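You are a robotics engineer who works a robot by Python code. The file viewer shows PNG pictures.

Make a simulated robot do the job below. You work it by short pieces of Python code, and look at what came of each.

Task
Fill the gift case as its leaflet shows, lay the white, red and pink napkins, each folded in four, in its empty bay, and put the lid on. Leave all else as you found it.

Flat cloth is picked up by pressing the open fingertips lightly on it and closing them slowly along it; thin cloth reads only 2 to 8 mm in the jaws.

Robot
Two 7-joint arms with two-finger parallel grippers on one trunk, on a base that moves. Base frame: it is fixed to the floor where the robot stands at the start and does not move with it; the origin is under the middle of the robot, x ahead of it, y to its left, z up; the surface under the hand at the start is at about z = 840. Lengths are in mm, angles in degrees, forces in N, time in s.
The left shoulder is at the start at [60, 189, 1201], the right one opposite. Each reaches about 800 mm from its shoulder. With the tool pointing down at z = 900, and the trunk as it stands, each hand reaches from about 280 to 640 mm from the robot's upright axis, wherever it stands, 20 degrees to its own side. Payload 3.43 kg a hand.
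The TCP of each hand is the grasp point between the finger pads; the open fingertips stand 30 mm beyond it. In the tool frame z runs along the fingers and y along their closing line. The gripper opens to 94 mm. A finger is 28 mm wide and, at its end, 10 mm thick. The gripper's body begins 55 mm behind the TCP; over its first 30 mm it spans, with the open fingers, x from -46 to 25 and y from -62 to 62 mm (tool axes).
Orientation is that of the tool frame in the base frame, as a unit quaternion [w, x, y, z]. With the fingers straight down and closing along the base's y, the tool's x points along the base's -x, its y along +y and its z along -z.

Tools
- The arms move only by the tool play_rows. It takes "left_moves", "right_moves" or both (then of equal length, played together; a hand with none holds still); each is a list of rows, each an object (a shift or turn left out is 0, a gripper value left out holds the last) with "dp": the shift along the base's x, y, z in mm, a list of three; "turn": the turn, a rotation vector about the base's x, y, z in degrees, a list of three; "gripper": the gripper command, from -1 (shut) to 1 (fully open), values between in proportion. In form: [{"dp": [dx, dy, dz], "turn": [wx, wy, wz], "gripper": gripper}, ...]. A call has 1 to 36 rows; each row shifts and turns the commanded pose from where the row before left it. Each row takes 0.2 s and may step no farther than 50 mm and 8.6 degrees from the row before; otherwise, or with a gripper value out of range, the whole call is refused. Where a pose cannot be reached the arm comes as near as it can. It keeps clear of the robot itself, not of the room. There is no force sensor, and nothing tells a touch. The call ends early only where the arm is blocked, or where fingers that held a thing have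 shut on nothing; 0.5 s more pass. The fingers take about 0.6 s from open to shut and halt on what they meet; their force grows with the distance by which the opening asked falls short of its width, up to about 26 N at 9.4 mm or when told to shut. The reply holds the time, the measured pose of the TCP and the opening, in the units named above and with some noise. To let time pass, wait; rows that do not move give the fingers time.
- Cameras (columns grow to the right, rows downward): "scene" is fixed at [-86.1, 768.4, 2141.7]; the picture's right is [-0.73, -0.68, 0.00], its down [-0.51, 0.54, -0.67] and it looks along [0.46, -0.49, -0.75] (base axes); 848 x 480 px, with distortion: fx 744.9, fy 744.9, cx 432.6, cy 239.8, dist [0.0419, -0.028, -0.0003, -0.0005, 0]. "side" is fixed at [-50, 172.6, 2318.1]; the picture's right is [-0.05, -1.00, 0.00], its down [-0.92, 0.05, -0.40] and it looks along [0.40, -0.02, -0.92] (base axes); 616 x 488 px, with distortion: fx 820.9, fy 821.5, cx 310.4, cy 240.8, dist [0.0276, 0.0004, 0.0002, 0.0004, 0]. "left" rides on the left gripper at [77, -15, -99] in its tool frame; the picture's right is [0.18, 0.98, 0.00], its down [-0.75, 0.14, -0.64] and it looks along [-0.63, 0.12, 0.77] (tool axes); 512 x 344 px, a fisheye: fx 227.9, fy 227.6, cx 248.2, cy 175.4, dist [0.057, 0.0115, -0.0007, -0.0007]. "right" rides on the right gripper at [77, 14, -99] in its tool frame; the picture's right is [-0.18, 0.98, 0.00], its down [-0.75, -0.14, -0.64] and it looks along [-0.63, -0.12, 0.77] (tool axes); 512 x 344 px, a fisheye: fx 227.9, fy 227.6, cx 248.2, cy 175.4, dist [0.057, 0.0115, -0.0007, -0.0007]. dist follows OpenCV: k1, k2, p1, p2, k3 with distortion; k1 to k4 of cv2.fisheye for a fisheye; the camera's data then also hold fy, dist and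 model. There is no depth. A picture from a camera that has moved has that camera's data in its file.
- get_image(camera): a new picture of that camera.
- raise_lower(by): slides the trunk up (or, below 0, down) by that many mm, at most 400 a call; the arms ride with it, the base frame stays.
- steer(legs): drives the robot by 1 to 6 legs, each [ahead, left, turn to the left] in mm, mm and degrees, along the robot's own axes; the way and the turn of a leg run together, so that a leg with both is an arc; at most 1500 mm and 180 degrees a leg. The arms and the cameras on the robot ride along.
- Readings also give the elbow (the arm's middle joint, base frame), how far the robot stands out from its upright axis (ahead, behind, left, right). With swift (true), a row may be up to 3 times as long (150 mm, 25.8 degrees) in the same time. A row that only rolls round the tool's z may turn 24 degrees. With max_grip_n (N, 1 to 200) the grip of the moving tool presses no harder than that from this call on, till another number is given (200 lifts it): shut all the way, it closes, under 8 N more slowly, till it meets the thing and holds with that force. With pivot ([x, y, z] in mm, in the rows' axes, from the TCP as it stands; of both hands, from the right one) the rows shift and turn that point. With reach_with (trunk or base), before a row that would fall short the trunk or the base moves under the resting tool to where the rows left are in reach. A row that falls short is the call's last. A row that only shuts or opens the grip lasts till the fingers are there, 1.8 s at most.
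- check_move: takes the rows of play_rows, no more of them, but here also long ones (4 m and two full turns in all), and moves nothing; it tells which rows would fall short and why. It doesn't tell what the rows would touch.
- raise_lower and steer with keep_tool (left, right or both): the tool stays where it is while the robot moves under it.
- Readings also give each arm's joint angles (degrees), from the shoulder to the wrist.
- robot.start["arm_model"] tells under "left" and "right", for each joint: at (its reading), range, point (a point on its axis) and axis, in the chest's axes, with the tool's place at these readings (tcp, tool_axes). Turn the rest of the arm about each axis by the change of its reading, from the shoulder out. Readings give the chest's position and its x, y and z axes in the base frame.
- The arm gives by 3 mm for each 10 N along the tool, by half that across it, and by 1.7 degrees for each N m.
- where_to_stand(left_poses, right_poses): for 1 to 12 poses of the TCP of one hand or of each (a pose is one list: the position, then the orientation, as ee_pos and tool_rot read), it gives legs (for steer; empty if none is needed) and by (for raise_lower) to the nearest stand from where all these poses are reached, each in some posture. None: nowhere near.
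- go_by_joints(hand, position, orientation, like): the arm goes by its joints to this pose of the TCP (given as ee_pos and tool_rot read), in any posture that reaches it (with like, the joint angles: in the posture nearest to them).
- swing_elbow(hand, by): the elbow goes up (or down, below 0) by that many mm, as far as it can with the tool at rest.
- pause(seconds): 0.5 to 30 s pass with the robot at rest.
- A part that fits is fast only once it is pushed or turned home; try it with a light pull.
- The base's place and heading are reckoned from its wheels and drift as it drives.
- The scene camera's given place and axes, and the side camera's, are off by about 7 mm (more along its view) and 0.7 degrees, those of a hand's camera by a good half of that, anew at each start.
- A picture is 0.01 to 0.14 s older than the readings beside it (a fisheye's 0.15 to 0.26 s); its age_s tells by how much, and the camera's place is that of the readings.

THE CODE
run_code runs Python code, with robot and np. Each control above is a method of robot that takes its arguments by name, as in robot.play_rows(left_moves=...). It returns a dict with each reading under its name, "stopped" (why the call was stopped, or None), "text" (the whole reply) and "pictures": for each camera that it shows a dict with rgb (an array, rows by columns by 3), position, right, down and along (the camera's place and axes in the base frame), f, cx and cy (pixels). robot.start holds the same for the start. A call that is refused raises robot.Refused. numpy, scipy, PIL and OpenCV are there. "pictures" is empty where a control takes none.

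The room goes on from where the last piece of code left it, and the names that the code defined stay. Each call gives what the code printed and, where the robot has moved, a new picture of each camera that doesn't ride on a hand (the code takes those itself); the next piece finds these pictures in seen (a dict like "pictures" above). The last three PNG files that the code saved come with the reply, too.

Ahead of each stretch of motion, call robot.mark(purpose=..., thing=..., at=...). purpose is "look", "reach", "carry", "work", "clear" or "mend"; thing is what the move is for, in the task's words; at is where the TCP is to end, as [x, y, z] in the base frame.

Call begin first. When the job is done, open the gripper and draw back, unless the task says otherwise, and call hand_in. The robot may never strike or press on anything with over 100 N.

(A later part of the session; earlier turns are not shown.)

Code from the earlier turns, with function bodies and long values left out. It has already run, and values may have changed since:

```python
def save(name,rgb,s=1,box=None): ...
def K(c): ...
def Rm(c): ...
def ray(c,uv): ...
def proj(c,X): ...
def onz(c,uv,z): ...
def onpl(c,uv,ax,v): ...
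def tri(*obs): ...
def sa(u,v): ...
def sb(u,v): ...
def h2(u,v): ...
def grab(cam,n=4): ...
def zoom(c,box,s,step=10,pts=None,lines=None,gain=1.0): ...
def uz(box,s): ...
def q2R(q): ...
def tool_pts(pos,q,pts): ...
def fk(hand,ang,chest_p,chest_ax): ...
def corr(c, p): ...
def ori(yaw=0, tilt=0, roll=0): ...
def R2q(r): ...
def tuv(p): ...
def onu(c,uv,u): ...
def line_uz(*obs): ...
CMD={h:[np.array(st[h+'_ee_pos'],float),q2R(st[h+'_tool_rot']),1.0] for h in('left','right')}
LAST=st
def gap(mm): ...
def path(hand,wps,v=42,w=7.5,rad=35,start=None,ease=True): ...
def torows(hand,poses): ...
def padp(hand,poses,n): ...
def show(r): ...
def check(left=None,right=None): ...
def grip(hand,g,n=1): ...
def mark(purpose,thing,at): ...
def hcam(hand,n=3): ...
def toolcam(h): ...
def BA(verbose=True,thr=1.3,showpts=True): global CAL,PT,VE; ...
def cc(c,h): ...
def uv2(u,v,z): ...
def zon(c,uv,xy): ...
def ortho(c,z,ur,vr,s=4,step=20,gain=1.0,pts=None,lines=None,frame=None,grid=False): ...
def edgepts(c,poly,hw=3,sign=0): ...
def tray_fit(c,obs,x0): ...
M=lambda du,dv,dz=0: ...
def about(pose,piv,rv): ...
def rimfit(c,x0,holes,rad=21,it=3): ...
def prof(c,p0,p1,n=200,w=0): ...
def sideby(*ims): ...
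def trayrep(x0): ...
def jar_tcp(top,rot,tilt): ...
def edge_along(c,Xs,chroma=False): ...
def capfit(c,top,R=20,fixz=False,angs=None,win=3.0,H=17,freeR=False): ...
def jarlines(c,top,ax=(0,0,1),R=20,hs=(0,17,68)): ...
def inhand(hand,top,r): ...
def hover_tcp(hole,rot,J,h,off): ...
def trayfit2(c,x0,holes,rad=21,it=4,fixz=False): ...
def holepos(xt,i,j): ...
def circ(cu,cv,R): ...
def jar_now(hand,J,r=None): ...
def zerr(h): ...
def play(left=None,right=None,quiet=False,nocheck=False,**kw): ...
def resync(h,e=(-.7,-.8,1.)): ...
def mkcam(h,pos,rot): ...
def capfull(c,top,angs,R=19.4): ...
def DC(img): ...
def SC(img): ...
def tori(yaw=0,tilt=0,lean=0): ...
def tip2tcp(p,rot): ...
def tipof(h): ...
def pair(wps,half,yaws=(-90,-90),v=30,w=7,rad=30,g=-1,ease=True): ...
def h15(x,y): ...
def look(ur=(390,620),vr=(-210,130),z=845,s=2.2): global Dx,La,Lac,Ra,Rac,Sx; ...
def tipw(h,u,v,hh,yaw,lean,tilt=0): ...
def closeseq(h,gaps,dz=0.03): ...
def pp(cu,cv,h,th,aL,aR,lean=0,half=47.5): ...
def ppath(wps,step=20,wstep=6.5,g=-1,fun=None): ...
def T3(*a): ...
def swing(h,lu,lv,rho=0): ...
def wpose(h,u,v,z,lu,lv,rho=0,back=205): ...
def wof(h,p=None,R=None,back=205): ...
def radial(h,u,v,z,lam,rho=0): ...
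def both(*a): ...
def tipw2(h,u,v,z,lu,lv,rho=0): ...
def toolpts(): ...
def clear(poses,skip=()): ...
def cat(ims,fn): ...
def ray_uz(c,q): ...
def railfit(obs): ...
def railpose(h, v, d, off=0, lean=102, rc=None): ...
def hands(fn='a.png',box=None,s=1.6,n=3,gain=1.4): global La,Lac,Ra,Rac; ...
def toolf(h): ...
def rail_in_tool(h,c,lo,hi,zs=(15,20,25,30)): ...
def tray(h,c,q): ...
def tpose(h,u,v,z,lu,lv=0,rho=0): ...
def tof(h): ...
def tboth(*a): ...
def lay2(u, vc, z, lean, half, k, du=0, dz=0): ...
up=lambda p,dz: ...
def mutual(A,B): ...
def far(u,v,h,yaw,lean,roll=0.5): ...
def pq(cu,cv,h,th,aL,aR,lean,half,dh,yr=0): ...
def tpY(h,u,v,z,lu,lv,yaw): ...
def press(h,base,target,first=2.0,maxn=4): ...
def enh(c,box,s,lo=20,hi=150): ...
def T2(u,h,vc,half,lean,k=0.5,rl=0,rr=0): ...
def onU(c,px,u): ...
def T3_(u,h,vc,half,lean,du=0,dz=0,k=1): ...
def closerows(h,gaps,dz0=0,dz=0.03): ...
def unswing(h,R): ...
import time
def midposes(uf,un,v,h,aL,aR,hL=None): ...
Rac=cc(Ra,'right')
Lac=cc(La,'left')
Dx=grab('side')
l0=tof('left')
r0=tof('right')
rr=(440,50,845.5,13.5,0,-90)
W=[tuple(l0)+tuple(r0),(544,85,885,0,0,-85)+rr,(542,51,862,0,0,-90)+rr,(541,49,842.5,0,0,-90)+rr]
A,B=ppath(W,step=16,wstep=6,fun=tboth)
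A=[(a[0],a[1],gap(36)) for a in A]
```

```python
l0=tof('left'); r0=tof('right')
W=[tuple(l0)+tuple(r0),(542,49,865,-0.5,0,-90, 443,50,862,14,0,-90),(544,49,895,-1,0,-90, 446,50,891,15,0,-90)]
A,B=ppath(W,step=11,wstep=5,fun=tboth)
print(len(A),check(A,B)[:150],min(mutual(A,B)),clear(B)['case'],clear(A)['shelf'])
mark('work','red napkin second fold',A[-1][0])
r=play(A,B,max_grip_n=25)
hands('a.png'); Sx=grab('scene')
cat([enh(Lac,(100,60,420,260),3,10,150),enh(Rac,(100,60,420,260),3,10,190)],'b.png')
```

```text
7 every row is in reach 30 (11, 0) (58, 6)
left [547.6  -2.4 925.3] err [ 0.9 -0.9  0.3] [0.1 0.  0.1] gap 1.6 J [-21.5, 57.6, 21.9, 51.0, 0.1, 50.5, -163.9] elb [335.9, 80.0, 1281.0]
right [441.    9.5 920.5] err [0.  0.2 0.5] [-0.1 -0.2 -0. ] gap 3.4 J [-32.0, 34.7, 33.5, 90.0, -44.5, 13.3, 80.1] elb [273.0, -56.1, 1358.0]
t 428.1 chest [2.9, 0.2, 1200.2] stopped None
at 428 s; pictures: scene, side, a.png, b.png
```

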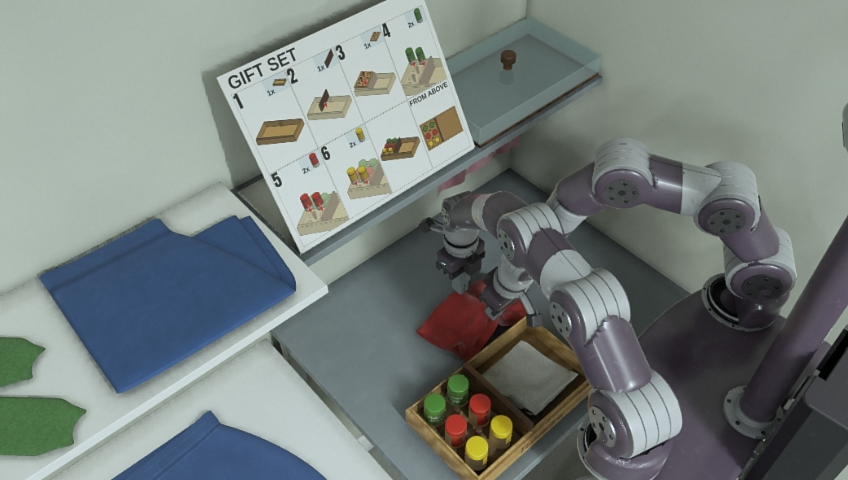

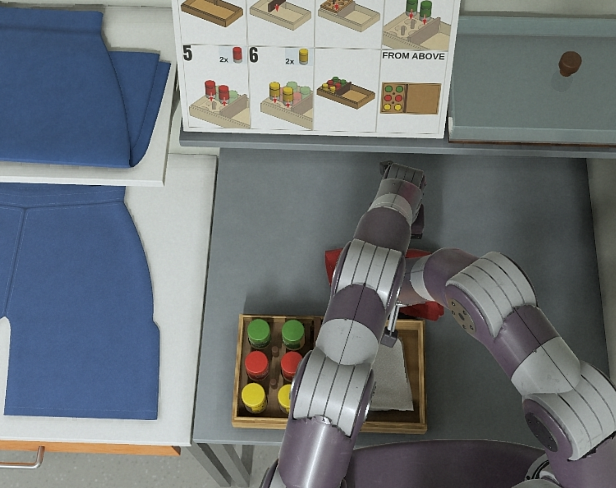

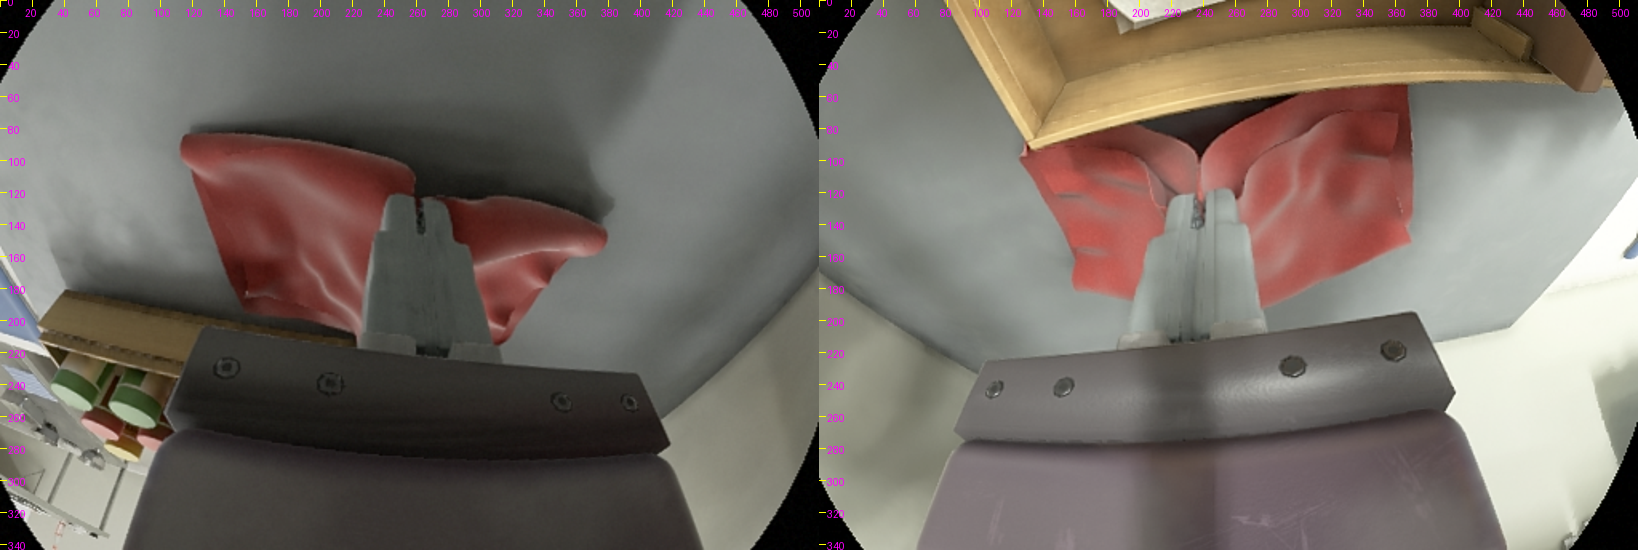

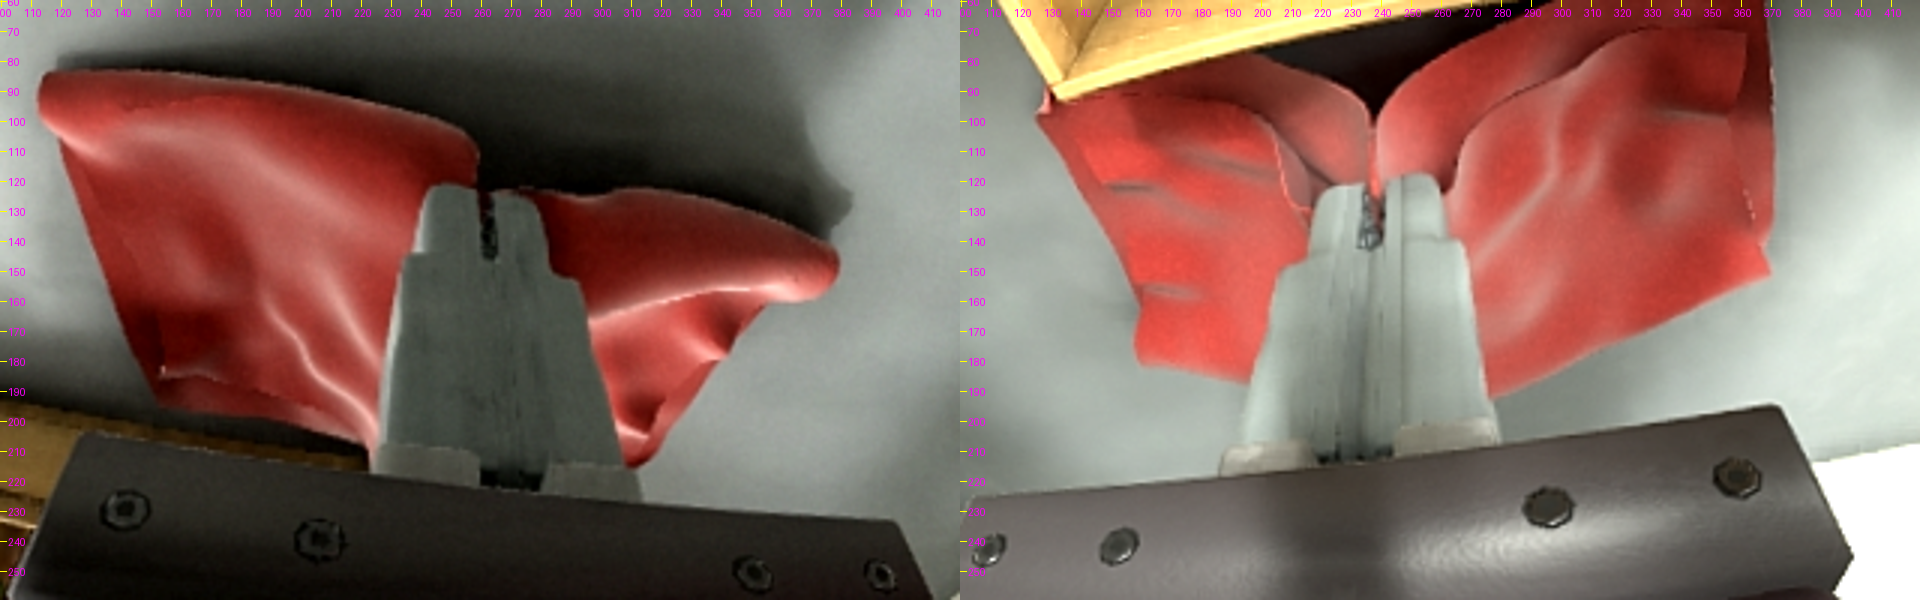

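```python
def ppT(cu,cv,h,th,aL,aR,lean=0,half=48): return pp(cu,cv,h,th,aL,aR,lean,half)
o=ppT(495,47.5,51.3,0,-1,15,0,48); print([np.round(o[i][0]-CMD[h][0],1) for i,h in enumerate(('left','right'))],[round(np.degrees((o[i][1]*CMD[h][1].inv()).magnitude()),1) for i,h in enumerate(('left','right'))])
cands={
 'a':[(495,47.5,51.3,0,-1,15,0,48),(492,50,95,10,0,15,3,47.5),(482,58,132,35,-1,14,7,47.5),(462,76,150,68,-1,13,10,47.5),(448,90,152,90,-1,12,11,47.5)],
 'b':[(495,47.5,51.3,0,-1,15,0,48),(492,50,95,15,-1,15,4,47.5),(482,58,132,42,-1,14,8,47.5),(462,76,150,72,-1,13,10,47.5),(448,90,152,90,-1,12,11,47.5)],
}
for k,W in cands.items():
    A,B=ppath(W,step=18,wstep=6,fun=ppT)
    print(k,len(A),check(A,B)[:250],min(mutual(A,B)),clear(B),clear(A))
```

```text
[array([-0.1, -1.5, -0.2]), array([0.1, 1.5, 0.3])] [np.float64(0.0), np.float64(0.0)]
a 19 every row is in reach 20 {'shelf': (96, 18), 'leaflet': (99, 18), 'wshelf': (325, 0), 'wall': (248, 13), 'case': (25, 0), 'jars': (87, 0), 'table': (54, 0)} {'shelf': (0, 4), 'leaflet': (0, 6), 'wshelf': (193, 18), 'wall': (327, 0), 'case': (100, 18), 'jars': (88, 18), 'table': (61, 0)}
b 18 every row is in reach 20 {'shelf': (96, 17), 'leaflet': (99, 17), 'wshelf': (327, 0), 'wall': (245, 12), 'case': (25, 0), 'jars': (88, 0), 'table': (54, 0)} {'shelf': (0, 4), 'leaflet': (4, 6), 'wshelf': (193, 17), 'wall': (327, 0), 'case': (100, 17), 'jars': (88, 17), 'table': (61, 0)}
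at 428 s; pictures: scene, side
```

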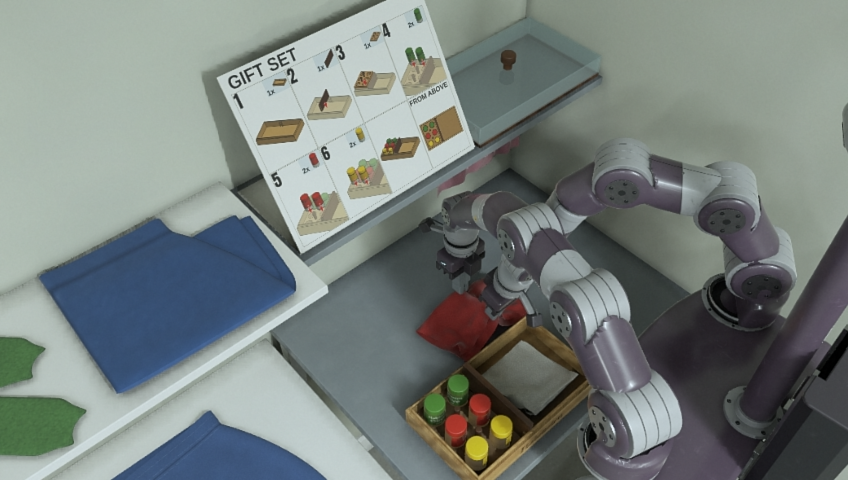

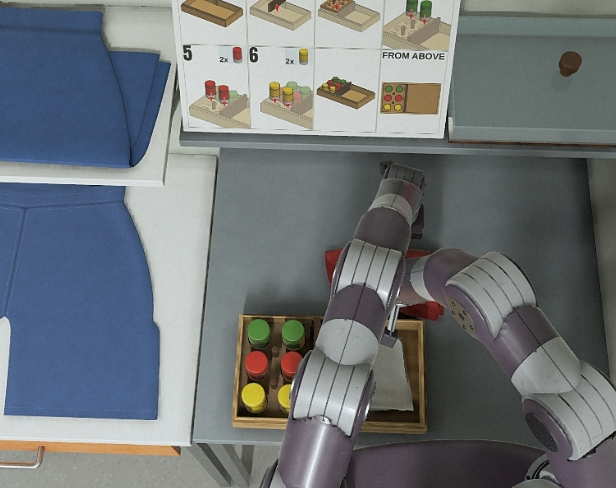

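```python
s0=(495,49,51.3,0,-1,15,0,48)
cands={
 'c':[s0,(489,50,78,12,-1,15,6,47.5),(482,54,108,30,-1,14,12,47.5),(470,66,136,58,-1,13,12,47.5),(448,90,152,90,-1,12,11,47.5)],
 'd':[s0,(488,50,75,16,-1,15,5,47.5),(480,55,104,38,-1,14,10,47.5),(466,68,134,64,-1,13,11,47.5),(448,90,152,90,-1,12,11,47.5)],
 'e':[s0,(490,50,78,10,-1,15,8,47.5),(484,53,112,24,-1,13,15,47.5),(474,64,138,52,-1,13,14,47.5),(448,90,152,90,-1,12,11,47.5)],
}
for k,W in cands.items():
    A,B=ppath(W,step=18,wstep=6,fun=ppT)
    print(k,len(A),check(A,B)[:250],min(mutual(A,B)),clear(B)['case'],clear(A)['shelf'],clear(A)['leaflet'])
```

```text
c 19 every row is in reach 20 (22, 1) (17, 4) (29, 4)
d 19 every row is in reach 20 (21, 2) (18, 5) (29, 6)
e 19 every row is in reach 20 (23, 1) (21, 3) (34, 3)
at 428 s; pictures: scene, side
```

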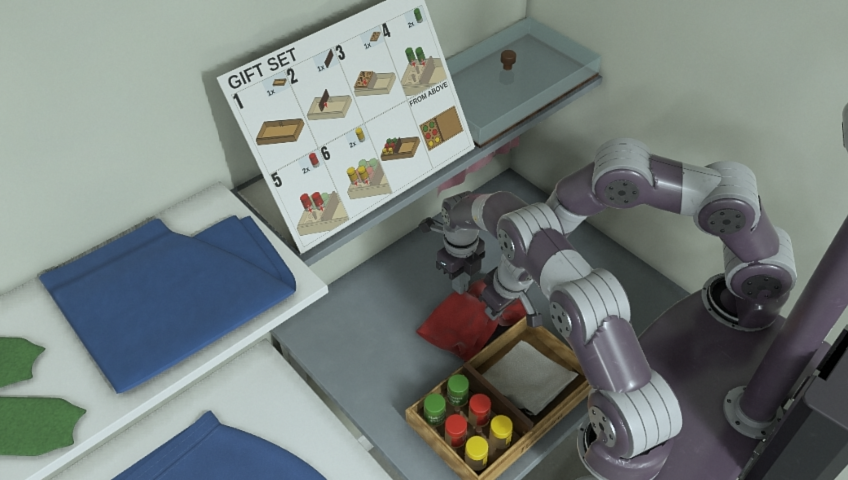

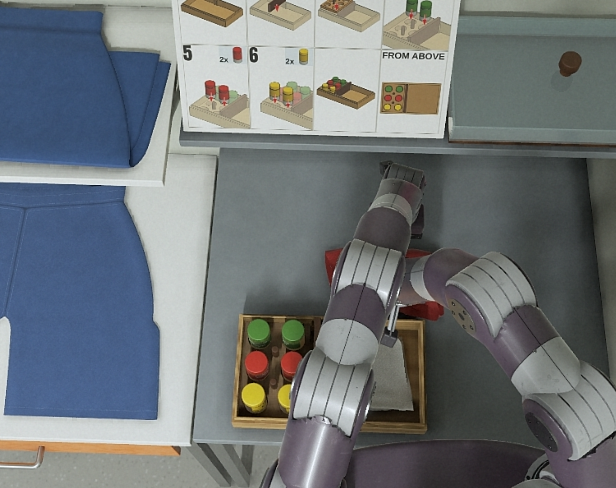

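```python
W=[s0,(489,50,73,10,-1,15,8,47.5),(483,53,108,25,-1,13,15,47.5),(473,64,136,52,-1,13,14,47.5),(450,88,152,90,-1,12,11,47.5)]
A,B=ppath(W,step=17,wstep=5.5,fun=ppT)
print(len(A),check(A,B)[:250],min(mutual(A,B)),clear(B)['case'],clear(A)['shelf'],clear(A)['leaflet'])
mark('carry','red napkin',A[-1][0])
r=play(A,B,max_grip_n=25)
time.sleep(0.8)
hands('a.png'); Sx=grab('scene'); Dx=grab('side')
cat([zoom(SC(Sx),(420,250,600,420),5,10,gain=1.3),zoom(DC(Dx),(300,220,460,420),4.2,10,gain=1.3)],'b.png')
```

```text
21 every row is in reach 20 (22, 2) (28, 3) (39, 4)
left [ 456.8   93.6 1025.3] err [ 0.9 -0.7  0.4] [0.1 0.1 0.1] gap 1.4 J [-14.0, 11.1, 42.3, 90.1, -1.9, 25.5, -79.7] elb [233.0, 146.0, 1424.0]
right [ 445.1   -2.4 1021.5] err [0.1 0.5 0.7] [ 0.  -0.1 -0. ] gap 3.4 J [-23.4, 39.7, -8.5, 120.7, -157.0, -13.7, 95.8] elb [256.1, -104.1, 1442.0]
t 432.8 chest [2.1, 0.3, 1201.4] stopped None
at 434 s; pictures: scene, side, a.png, b.png
```

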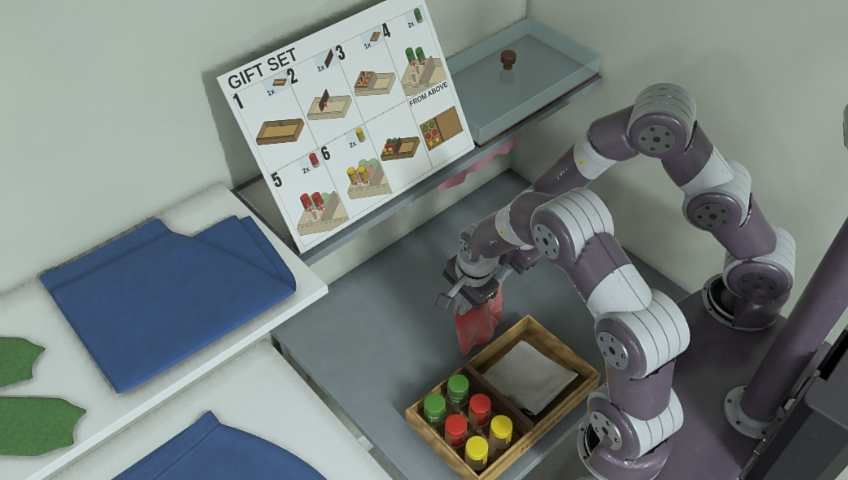

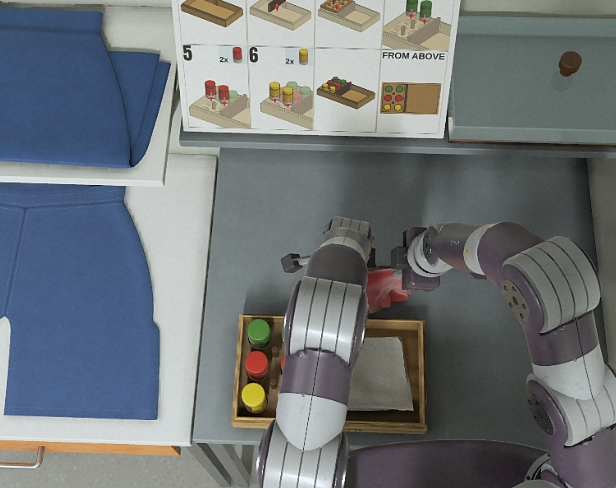

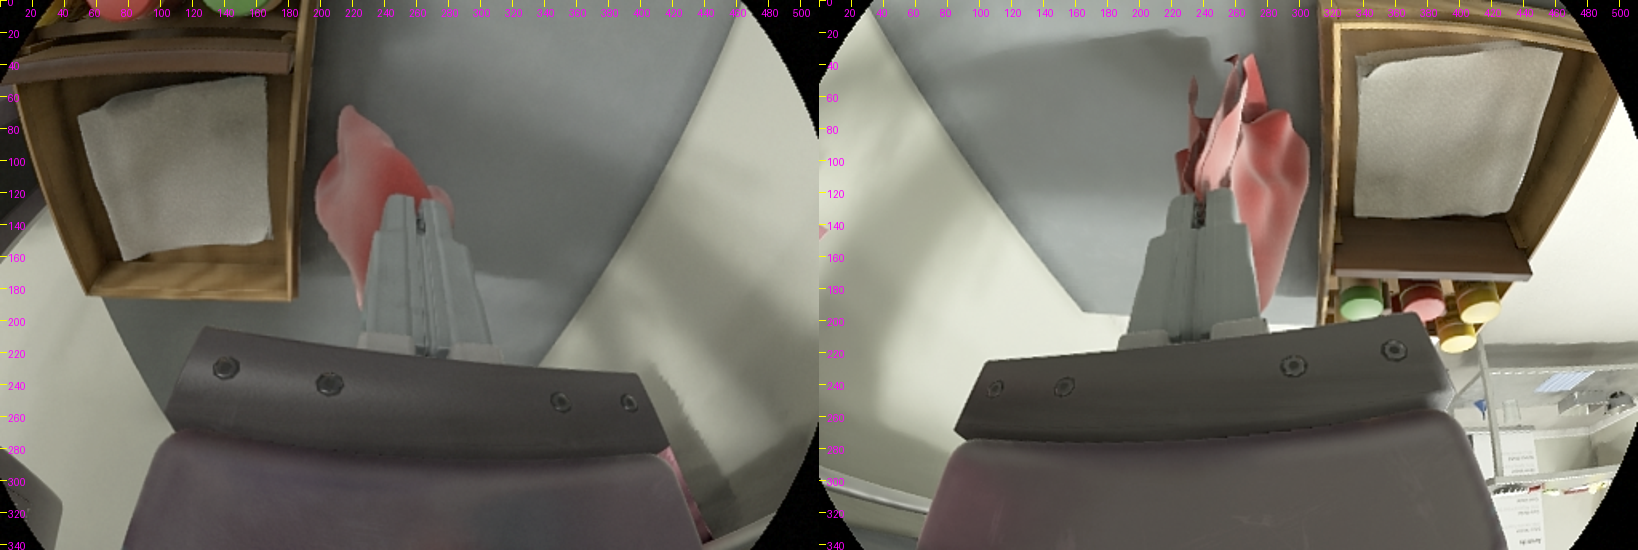

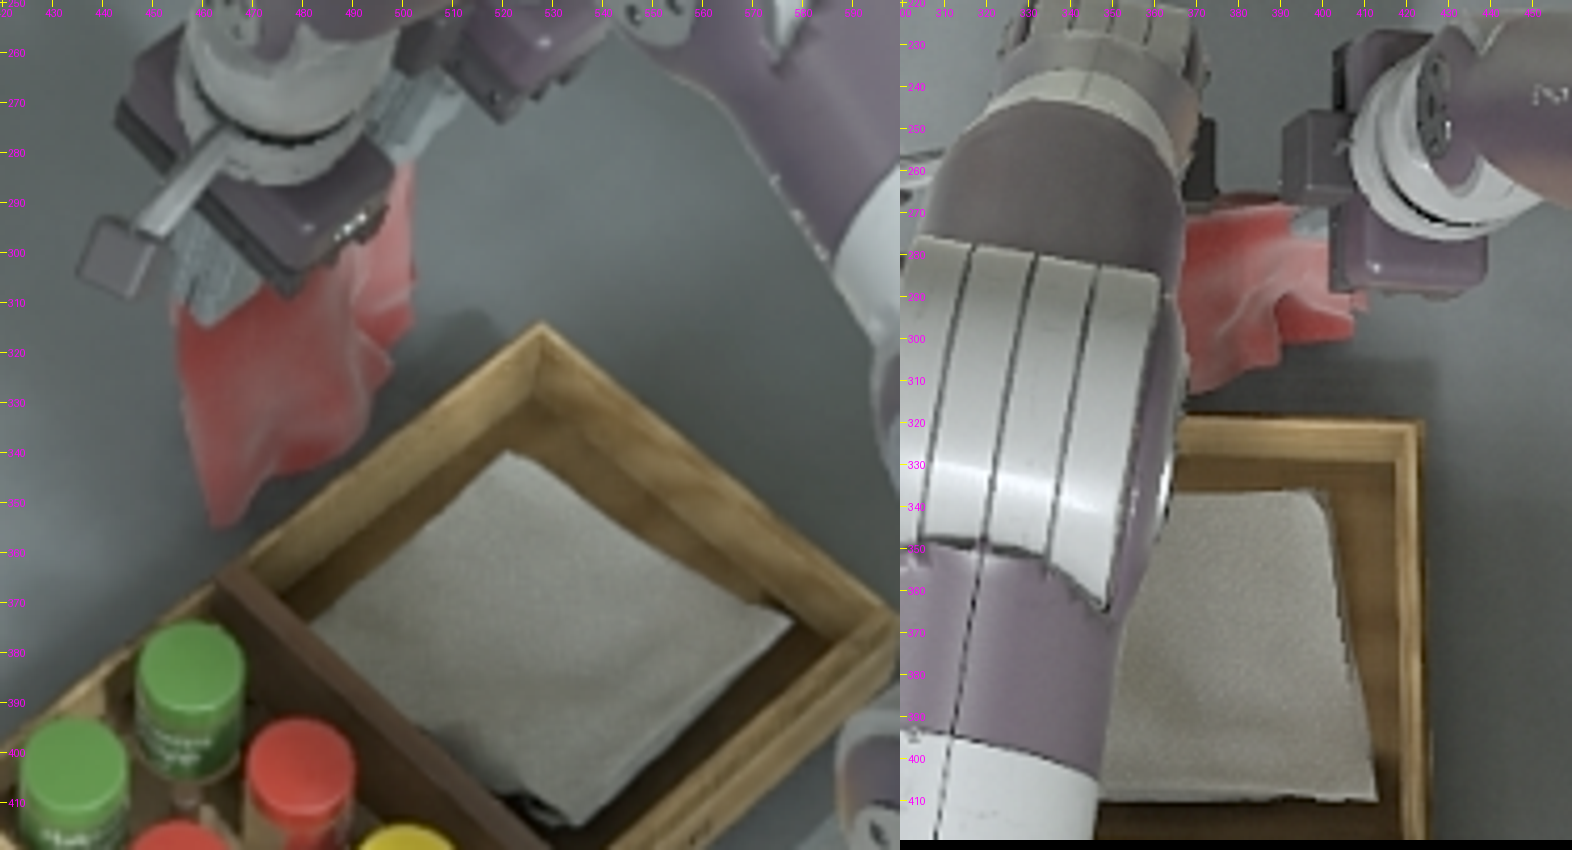

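```python
s0=(450,88,152,90,-1,12,11,47.5)
for aR in (12,10,14):
  for ln in ((12,12,10,7,4),(10,8,6,4,2),(8,4,2,1,0)):
    W=[s0,(405,88,140,90,-1,aR,ln[0],47.5),(348,88,104,90,-1,aR,ln[1],47.5),(300,88,72,90,-1,aR,ln[2],47.5),(274,88,55,90,-1,aR,ln[3],47.5),(257,88,33,90,-1,aR,ln[4],47.5)]
    A,B=ppath(W,step=17,wstep=5.5,fun=ppT)
    print(aR,ln,len(A),check(A,B)[:170],min(mutual(A,B)),clear(A)['jars'])
```

```text
12 (12, 12, 10, 7, 4) 17 every row is in reach 20 (28, 16)
12 (10, 8, 6, 4, 2) 16 every row is in reach 20 (28, 15)
12 (8, 4, 2, 1, 0) 16 every row is in reach 20 (28, 15)
10 (12, 12, 10, 7, 4) 17 every row is in reach 16 (28, 16)
10 (10, 8, 6, 4, 2) 16 every row is in reach 16 (28, 15)
10 (8, 4, 2, 1, 0) 16 every row is in reach 16 (28, 15)
14 (12, 12, 10, 7, 4) 17 every row is in reach 20 (28, 16)
14 (10, 8, 6, 4, 2) 16 every row is in reach 20 (28, 15)
14 (8, 4, 2, 1, 0) 16 every row is in reach 20 (28, 15)
at 434 s; pictures: scene, side
```

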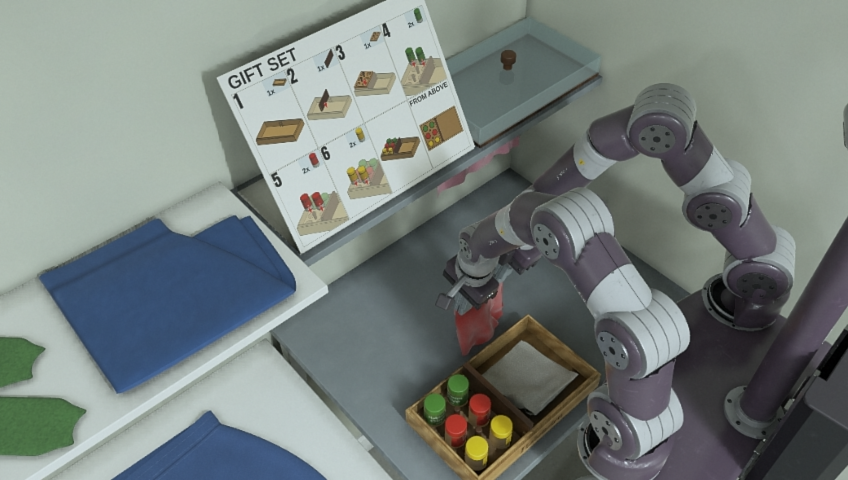

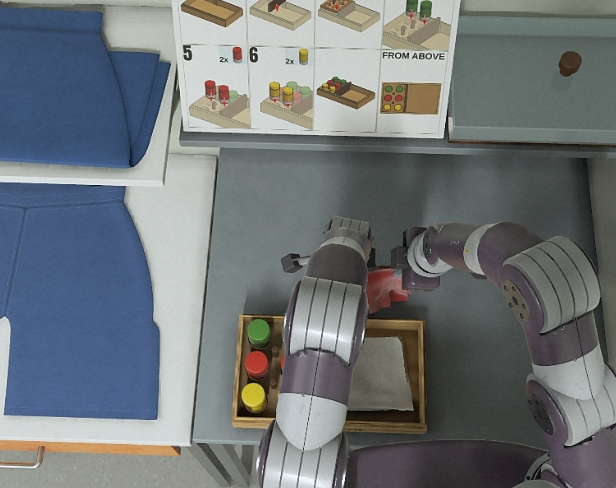

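```python
ln=(10,9,7,5,3); aR=12
W=[s0,(405,88,140,90,-1,aR,ln[0],47.5),(348,88,104,90,-1,aR,ln[1],47.5),(300,88,72,90,-1,aR,ln[2],47.5),(274,88,55,90,-1,aR,ln[3],47.5),(257,88,33,90,-1,aR,ln[4],47.5)]
A,B=ppath(W,step=15,wstep=5.5,fun=ppT)
mark('carry','red napkin',A[-1][0])
r=play(A,B,max_grip_n=25)
hands('a.png'); Sx=grab('scene'); Dx=grab('side')
cat([zoom(SC(Sx),(440,290,610,430),5,10,gain=1.3),zoom(DC(Dx),(300,300,460,440),5,10,gain=1.3)],'b.png')
```

```text
left [268.  111.  906.8] err [ 0.1 -0.8  0.3] [-0.2 -0.  -0. ] gap 1.4 J [-20.4, 2.0, 68.5, 107.8, -10.2, -1.7, -64.8] elb [216.0, 131.2, 1380.9]
right [256.9  14.6 903.3] err [-0.  0.  1.] [0.1 0.2 0.4] gap 3.4 J [-41.6, 0.2, 76.3, 93.7, -80.7, -6.3, 37.5] elb [181.9, -80.9, 1364.9]
t 437.6 chest [1.0, 0.2, 1202.1] stopped None
at 438 s; pictures: scene, side, a.png, b.png
```

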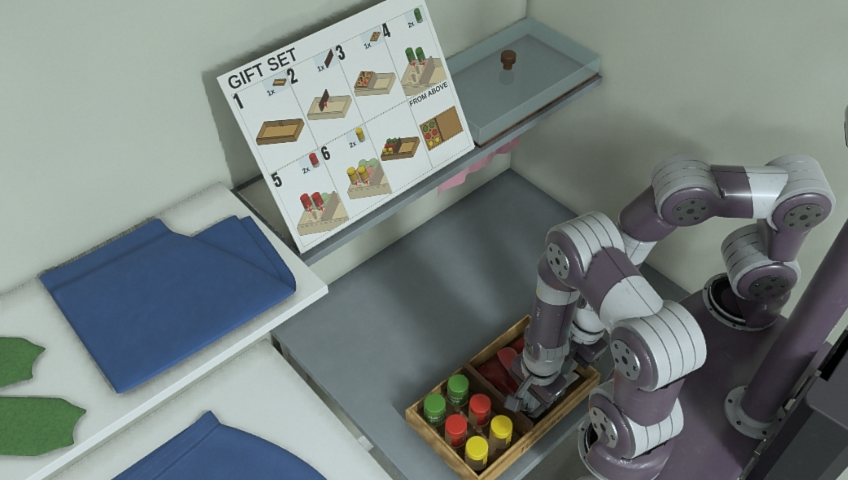

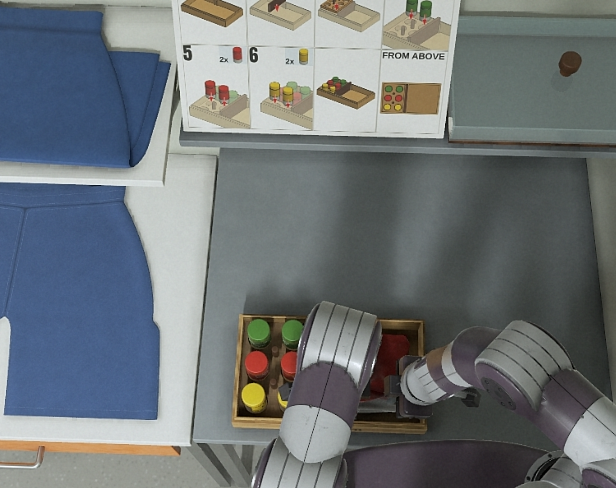

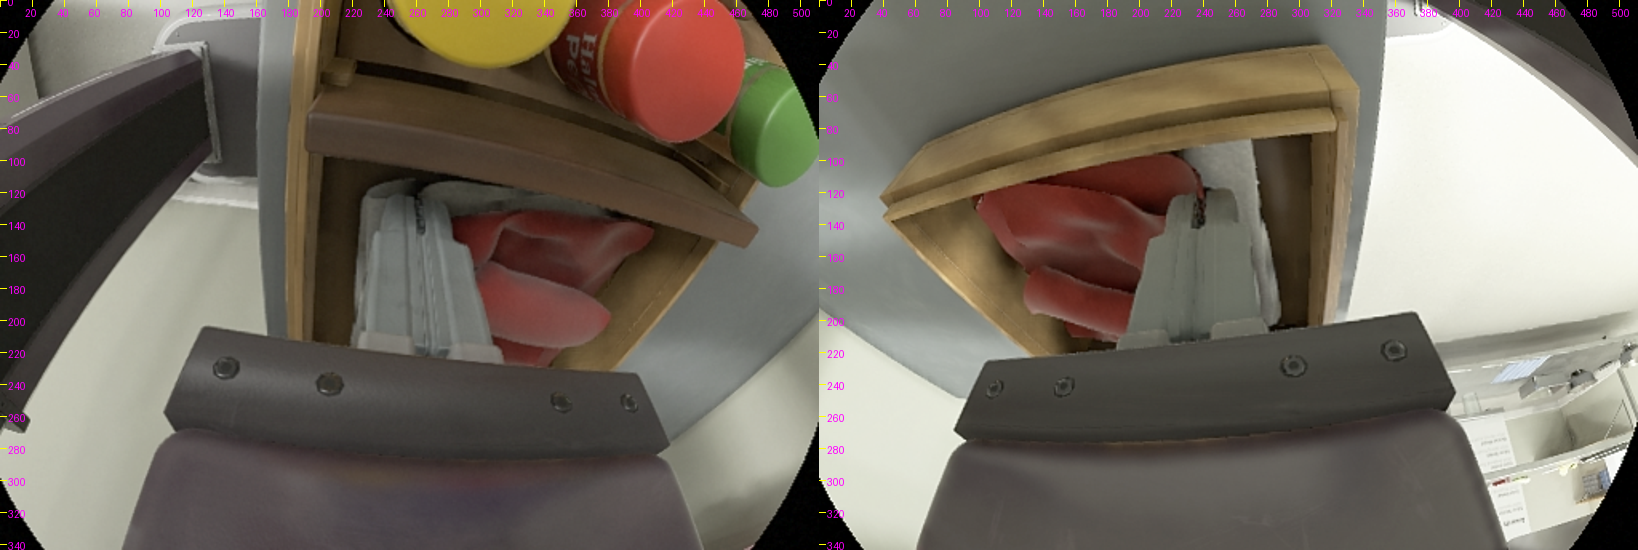

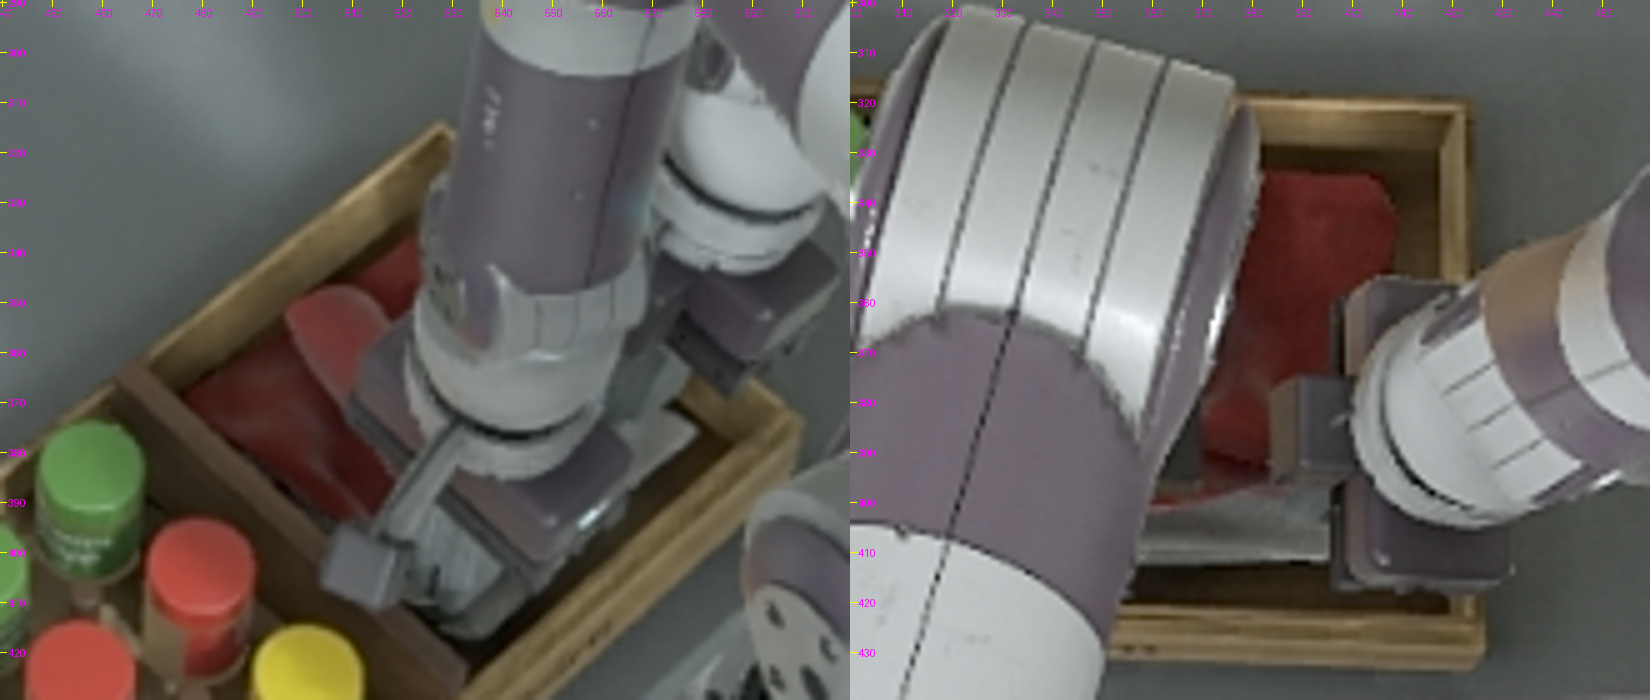

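```python
La=grab('left',8);Ra=grab('right',8);Lac=cc(La,'left');Rac=cc(Ra,'right');Sx=grab('scene',8)
cat([enh(Lac,(260,110,430,240),5,10,170),enh(Rac,(85,85,255,225),5,10,170)],'a.png')
cat([ortho(Lac,868,(210,410),(-10,190),4,10,gain=1.6),ortho(Rac,868,(210,410),(-10,190),4,10,gain=1.6)],'b.png')
X,e=tri((Lac,(381,200)),(SC(Sx),(497,353))); print(np.round(tuv(X),1),e)
X,e=tri((Lac,(381,200)),(Rac,(128,187))); print(np.round(tuv(X),1),e)
```

```text
[376.1 105.4 887.1] [2.7 2.7]
[385.8  92.2 872.2] [5.5 5.5]
at 438 s; pictures: a.png, b.png
```

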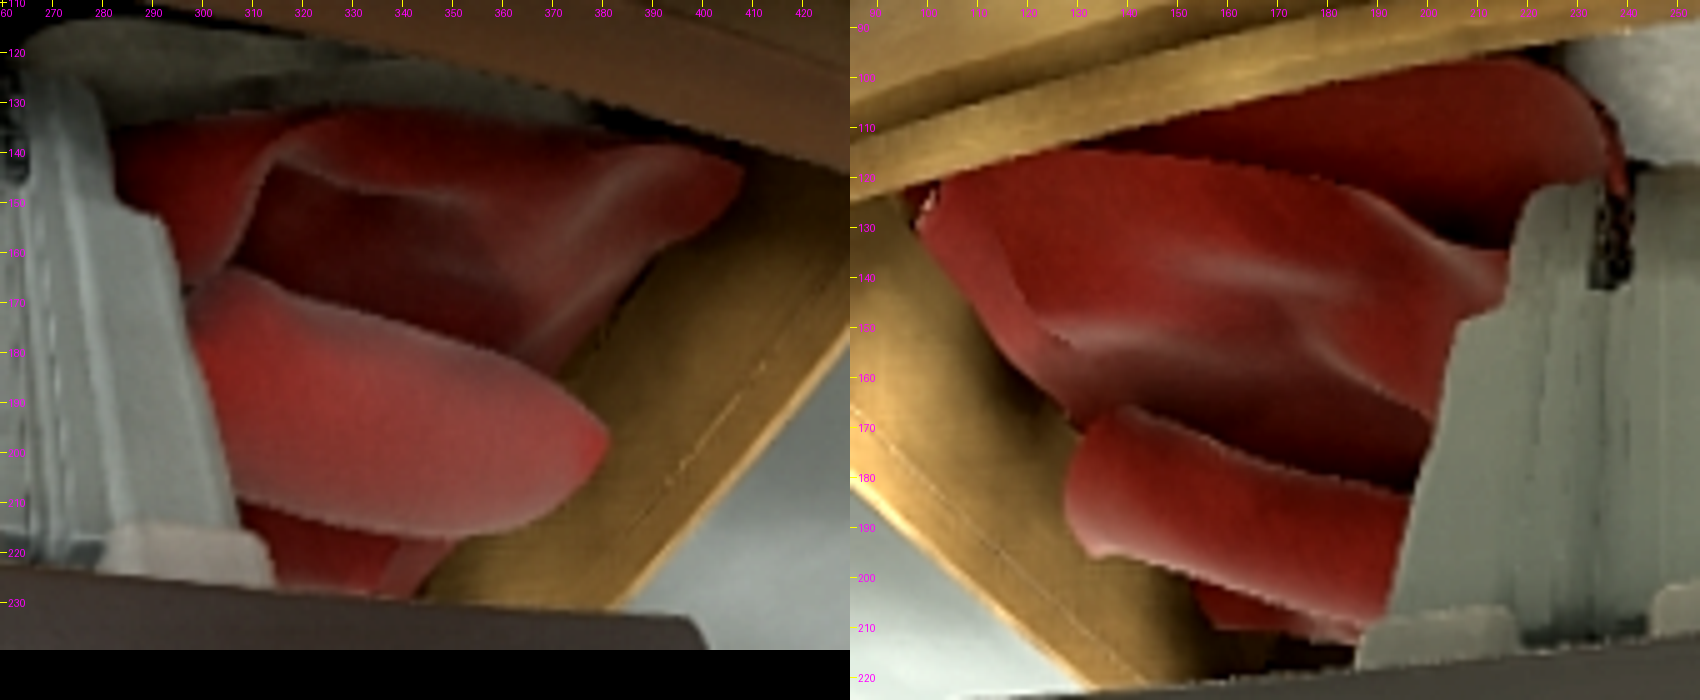

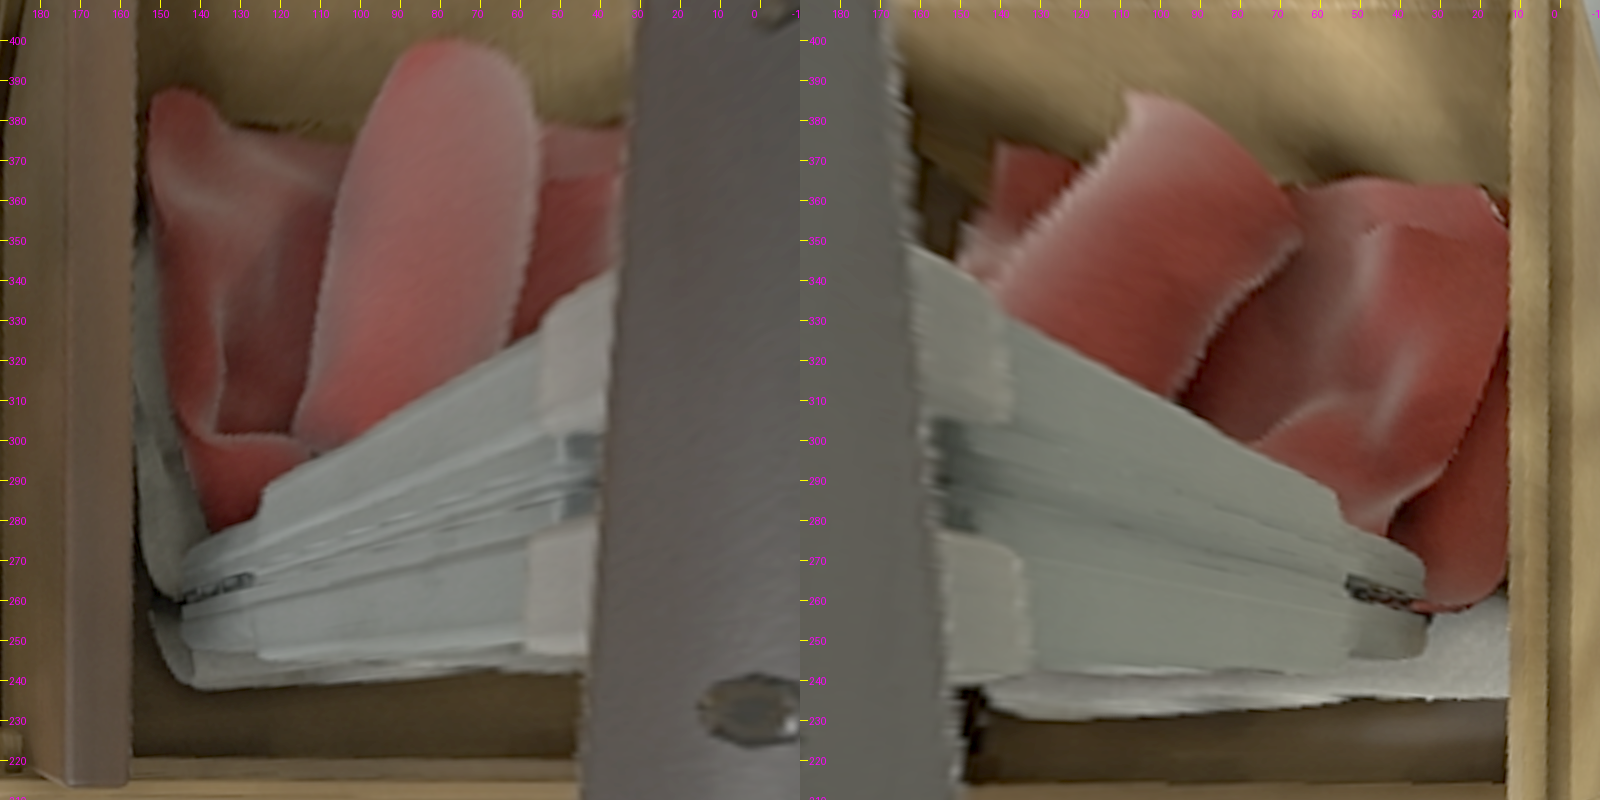

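```python
l0=tof('left'); r0=tof('right'); print(l0,r0)
W=[tuple(l0)+tuple(r0),(262,140,920,2,0,0, 263,43,915,3,10,0),(300,185,950,4,0,0, 305,45,920,5,8,0),(345,230,965,6,0,0, 335,48,915,5,7,0)]
A,B=ppath(W,step=24,wstep=6,g=gap(22),fun=tboth)
pl,Rl,_=CMD['left']; pr,Rr,_=CMD['right']
A=[(pl+M(0,0,0.5),Rl,gap(22)),(pl+M(0,0,1),Rl,gap(22)),(pl+M(0,0,2),Rl,gap(22))]+A
B=[(pr+M(0,0,0.5),Rr,gap(22)),(pr+M(0,0,1),Rr,gap(22)),(pr+M(0,0,2),Rr,gap(22))]+B
print(len(A),check(A,B)[:230]); print(mutual(A,B),clear(A)['jars'])
mark('clear','red napkin',B[-1][0])
r=play(A,B,max_grip_n=25)
hands('a.png'); Sx=grab('scene'); Dx=grab('side')
cat([zoom(SC(Sx),(440,290,610,430),5,10,gain=1.4),ortho(Rac,868,(210,410),(-10,190),3.5,10,gain=1.6)],'b.png')
```

```text
[258.  135.5 876.5   3.   -1.   -0. ] [256.   44.5 873.    3.   12.    0.3]
13 every row is in reach
[20, 20, 20, 19, 20, 20, 31, 47, 63, 75, 88, 101, 106] (21, 6)
left [362.2 198.3 994.8] err [ 0.6  0.9 -0. ] [-0.2  0.2 -0.1] gap 21.4 J [2.3, 8.4, 37.4, 115.6, 4.1, 12.8, -101.7] elb [221.0, 195.0, 1445.0]
right [334.6  13.6 945. ] err [-0.5  0.1  0.3] [-0.1 -0.   0.1] gap 22.2 J [-35.2, 34.2, 15.5, 121.2, -107.9, -2.1, 58.4] elb [250.1, -55.1, 1410.1]
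t 445.5 chest [1.5, 0.8, 1202.0] stopped None
at 446 s; pictures: scene, side, a.png, b.png
```

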